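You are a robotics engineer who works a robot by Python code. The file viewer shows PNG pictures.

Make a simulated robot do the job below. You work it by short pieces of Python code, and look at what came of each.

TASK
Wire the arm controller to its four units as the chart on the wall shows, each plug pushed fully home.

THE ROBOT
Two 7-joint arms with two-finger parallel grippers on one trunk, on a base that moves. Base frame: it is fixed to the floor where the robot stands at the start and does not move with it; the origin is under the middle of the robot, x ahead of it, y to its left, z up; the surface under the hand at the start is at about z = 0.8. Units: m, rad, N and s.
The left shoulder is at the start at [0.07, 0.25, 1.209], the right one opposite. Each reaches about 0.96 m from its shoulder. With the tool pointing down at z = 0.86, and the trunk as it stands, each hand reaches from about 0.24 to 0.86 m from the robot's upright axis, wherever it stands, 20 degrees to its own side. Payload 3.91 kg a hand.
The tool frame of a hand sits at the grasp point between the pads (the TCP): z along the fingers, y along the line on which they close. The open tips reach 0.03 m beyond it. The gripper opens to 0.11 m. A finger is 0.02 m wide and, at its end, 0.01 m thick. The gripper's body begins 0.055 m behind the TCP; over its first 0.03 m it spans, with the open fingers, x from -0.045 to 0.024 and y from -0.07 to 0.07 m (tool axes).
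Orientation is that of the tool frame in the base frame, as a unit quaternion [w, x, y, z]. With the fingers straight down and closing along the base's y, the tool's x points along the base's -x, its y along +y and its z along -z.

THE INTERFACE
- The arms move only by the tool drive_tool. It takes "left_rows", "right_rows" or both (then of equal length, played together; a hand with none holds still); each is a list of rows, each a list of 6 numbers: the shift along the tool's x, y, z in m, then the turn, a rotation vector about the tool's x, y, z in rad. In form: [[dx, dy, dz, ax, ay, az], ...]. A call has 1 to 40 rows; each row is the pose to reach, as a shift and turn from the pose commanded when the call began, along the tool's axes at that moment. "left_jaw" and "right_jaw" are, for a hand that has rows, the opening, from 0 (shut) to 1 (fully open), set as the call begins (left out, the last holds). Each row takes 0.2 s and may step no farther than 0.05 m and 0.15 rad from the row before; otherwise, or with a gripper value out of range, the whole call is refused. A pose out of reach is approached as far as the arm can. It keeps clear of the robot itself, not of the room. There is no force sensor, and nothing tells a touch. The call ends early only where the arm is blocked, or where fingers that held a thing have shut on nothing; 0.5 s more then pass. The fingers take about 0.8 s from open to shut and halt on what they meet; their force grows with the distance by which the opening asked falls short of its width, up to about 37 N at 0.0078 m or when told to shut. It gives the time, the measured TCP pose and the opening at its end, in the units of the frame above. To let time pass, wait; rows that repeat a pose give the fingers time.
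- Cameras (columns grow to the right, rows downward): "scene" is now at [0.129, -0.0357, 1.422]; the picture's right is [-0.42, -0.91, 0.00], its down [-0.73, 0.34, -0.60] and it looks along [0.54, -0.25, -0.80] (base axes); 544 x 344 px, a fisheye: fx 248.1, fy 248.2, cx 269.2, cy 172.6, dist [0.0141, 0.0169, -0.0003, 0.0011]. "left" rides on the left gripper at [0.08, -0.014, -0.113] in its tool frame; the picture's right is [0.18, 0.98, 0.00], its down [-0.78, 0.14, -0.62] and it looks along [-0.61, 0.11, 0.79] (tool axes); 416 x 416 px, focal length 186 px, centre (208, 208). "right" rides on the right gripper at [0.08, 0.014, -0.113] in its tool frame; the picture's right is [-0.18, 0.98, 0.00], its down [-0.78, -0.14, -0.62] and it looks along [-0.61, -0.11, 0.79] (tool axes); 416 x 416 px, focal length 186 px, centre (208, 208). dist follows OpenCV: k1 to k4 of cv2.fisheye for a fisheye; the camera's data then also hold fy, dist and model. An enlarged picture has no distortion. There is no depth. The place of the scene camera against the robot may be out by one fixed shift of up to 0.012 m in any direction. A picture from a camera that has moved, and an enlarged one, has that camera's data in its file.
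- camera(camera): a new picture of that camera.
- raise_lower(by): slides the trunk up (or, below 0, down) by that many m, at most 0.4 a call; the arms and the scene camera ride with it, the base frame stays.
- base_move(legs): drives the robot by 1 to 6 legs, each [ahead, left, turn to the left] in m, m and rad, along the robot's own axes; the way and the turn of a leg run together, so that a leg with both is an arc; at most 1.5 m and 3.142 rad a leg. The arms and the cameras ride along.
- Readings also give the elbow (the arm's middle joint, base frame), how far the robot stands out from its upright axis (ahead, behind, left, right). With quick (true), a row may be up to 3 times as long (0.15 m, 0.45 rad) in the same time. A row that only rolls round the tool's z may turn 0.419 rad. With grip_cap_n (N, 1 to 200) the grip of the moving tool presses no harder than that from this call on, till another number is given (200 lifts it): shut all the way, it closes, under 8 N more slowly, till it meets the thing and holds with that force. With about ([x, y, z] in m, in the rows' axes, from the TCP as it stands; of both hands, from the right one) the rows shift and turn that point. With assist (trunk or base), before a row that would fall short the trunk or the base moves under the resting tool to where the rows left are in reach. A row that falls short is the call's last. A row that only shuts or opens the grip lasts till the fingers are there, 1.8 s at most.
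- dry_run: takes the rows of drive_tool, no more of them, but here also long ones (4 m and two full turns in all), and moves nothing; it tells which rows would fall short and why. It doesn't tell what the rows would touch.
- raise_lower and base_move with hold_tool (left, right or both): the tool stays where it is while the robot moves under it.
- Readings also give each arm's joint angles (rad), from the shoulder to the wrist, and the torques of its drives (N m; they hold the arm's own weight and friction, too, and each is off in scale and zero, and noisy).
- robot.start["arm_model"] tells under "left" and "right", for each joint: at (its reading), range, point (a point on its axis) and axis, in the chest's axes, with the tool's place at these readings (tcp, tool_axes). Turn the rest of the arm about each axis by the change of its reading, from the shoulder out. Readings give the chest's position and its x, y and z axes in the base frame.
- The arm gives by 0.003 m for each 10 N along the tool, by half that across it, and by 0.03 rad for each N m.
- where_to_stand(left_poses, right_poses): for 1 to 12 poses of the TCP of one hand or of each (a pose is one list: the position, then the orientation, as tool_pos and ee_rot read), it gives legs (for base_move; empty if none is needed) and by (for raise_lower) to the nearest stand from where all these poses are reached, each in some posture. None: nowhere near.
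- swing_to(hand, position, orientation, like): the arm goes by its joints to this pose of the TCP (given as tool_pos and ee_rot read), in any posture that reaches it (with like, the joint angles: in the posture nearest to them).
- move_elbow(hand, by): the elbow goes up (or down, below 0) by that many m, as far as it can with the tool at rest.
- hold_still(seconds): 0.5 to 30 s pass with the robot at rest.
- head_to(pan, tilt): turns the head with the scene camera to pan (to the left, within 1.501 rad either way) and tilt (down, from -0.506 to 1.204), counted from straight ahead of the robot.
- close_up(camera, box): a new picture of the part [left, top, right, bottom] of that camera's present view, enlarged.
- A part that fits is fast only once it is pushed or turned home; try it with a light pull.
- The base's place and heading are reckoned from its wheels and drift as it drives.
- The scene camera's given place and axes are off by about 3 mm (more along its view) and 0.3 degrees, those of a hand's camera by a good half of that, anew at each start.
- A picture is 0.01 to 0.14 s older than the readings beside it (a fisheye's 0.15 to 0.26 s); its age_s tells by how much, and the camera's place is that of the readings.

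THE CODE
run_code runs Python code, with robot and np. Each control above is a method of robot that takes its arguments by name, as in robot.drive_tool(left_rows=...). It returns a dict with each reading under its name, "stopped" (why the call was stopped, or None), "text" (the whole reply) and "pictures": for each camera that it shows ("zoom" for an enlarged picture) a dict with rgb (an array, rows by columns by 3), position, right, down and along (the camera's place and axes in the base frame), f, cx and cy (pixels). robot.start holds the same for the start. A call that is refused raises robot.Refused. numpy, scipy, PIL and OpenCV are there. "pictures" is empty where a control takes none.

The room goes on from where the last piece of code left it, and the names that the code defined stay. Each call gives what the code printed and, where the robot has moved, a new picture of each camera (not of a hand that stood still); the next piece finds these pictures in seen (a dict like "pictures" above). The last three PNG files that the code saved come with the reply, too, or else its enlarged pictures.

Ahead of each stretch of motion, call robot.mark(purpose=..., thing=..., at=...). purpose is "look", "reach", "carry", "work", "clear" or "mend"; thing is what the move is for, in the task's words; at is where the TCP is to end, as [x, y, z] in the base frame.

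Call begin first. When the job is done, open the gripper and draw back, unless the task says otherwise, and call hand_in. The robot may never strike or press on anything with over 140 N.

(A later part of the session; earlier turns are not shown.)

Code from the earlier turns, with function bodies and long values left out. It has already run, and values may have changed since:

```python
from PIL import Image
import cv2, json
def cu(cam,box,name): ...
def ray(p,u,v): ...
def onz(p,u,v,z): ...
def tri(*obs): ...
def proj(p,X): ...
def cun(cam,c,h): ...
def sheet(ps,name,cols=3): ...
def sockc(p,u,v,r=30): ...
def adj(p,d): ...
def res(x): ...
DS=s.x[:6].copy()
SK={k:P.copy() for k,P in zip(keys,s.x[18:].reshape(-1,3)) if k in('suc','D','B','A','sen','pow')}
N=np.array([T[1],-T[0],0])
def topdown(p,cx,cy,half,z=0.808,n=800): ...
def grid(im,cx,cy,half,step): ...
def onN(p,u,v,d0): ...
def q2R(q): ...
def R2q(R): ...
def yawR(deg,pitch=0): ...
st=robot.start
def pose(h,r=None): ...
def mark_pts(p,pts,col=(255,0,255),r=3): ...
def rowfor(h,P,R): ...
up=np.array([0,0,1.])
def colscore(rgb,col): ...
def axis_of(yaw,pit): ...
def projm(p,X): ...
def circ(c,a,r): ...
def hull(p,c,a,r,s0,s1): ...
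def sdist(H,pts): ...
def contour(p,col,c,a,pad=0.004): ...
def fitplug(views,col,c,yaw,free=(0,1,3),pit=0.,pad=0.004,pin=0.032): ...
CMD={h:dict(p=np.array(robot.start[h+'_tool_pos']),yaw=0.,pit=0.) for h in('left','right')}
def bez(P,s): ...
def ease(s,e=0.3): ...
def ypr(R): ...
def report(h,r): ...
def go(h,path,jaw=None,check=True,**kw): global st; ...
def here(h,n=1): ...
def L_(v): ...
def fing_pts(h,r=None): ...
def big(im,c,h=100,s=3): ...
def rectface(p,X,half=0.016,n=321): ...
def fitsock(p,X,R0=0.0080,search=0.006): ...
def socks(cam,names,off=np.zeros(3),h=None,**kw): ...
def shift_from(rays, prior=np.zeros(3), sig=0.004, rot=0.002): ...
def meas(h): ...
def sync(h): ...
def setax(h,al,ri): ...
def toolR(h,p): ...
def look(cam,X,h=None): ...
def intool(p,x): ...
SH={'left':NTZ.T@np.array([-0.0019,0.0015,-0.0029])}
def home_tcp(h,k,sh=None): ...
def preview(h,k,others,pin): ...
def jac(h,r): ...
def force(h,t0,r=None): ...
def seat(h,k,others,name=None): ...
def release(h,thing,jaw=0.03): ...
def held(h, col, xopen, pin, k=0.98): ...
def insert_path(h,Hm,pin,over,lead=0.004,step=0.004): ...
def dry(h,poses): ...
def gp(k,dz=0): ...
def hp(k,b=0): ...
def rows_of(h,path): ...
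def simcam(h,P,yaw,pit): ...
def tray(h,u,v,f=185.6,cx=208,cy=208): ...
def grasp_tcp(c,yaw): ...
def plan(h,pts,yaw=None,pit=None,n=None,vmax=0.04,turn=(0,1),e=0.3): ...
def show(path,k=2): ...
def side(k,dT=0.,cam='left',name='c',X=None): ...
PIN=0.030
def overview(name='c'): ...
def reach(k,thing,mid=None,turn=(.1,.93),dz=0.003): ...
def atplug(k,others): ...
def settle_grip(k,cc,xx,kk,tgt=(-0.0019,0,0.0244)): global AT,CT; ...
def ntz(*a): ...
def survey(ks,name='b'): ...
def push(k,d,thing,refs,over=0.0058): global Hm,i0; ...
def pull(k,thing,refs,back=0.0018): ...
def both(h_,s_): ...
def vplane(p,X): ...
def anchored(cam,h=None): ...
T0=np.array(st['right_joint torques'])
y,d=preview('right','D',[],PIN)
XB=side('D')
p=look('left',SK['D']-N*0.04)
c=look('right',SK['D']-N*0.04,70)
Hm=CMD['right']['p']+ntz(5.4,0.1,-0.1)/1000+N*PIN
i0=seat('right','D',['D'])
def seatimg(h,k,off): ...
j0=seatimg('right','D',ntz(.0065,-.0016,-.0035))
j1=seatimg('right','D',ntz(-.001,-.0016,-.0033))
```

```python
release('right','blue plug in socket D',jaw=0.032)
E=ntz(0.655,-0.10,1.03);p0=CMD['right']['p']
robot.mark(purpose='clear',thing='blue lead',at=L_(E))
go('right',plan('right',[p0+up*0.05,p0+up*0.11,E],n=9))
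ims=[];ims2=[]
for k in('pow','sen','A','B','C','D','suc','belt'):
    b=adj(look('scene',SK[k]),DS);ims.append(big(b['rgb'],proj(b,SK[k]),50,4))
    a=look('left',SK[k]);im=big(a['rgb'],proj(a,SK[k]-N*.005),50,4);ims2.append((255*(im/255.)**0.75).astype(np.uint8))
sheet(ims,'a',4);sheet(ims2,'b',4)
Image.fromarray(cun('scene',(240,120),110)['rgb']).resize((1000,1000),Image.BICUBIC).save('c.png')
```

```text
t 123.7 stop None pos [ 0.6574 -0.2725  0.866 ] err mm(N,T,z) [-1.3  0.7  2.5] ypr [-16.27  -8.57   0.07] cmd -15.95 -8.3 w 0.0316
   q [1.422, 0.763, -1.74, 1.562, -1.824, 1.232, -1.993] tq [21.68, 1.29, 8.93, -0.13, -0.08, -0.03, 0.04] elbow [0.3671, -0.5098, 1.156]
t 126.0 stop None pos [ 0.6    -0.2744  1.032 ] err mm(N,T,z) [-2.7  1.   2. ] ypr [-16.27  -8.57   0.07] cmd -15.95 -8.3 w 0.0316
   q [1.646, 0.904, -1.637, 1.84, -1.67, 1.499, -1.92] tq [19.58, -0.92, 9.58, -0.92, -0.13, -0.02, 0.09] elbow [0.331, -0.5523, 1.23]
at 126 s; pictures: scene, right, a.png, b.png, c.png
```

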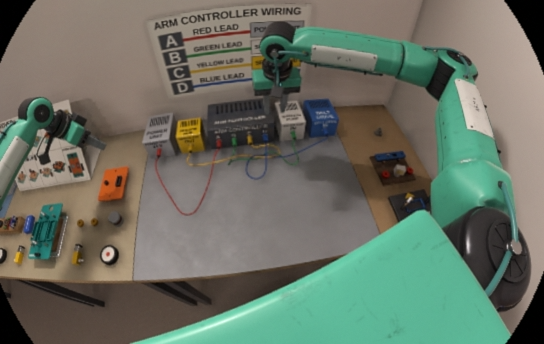

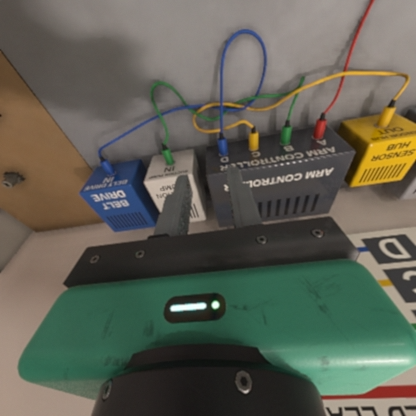

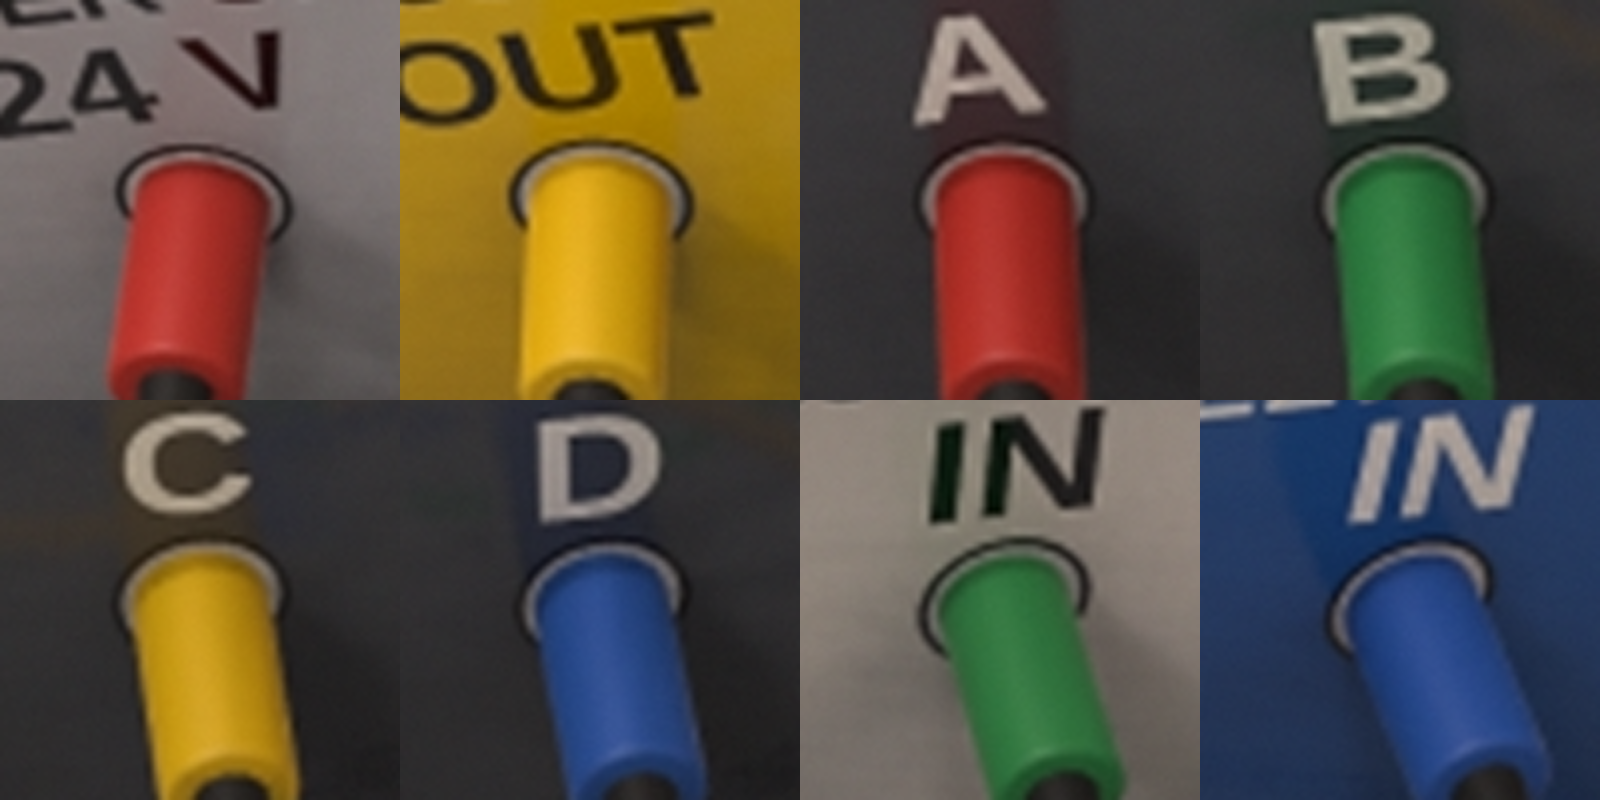

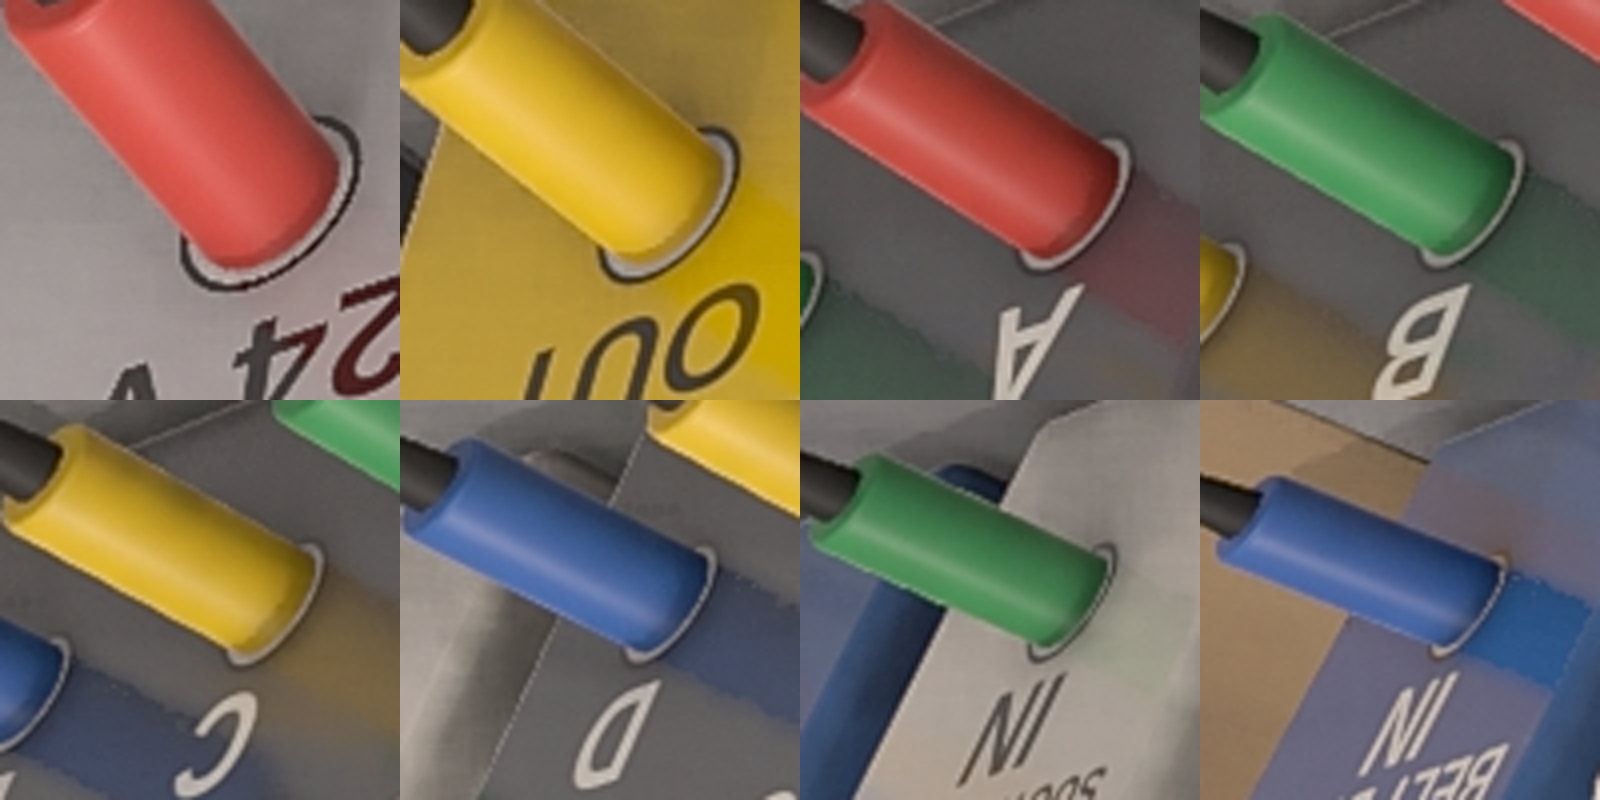

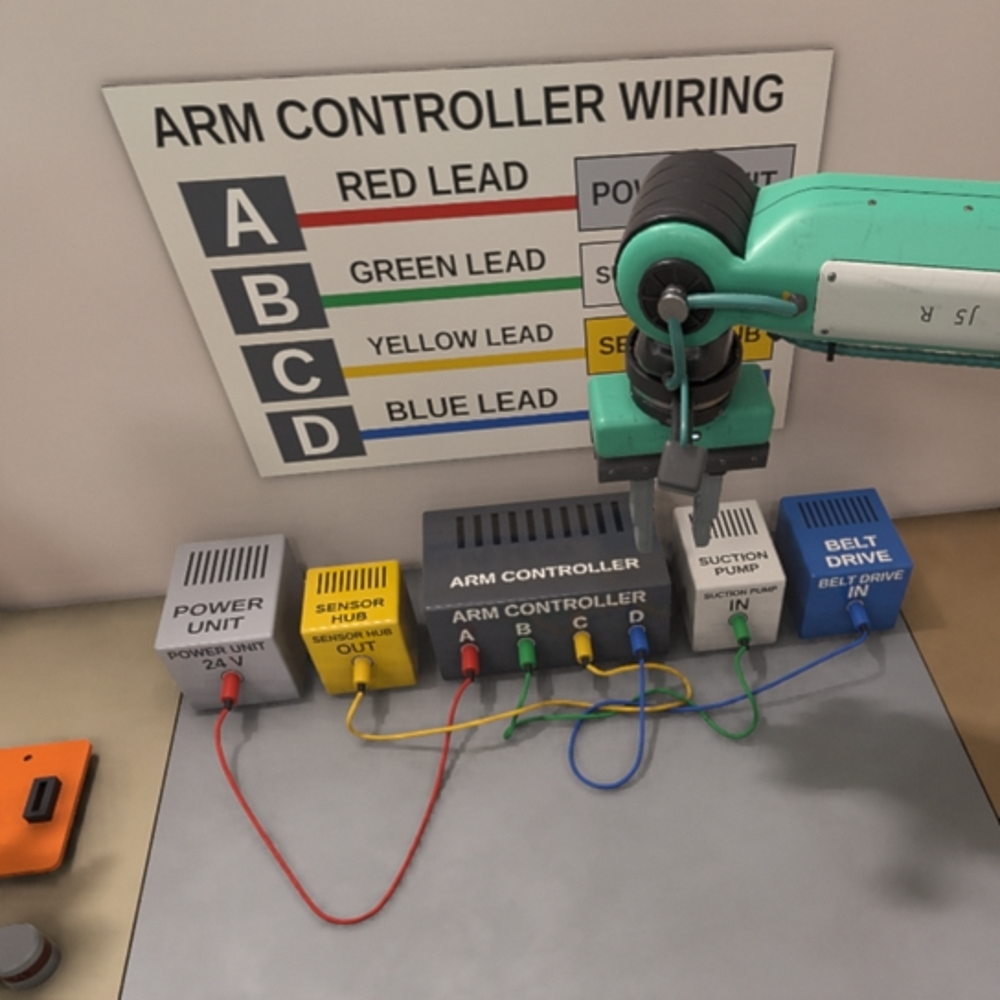

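Request:
hand_in()

```text
Handed in.
```

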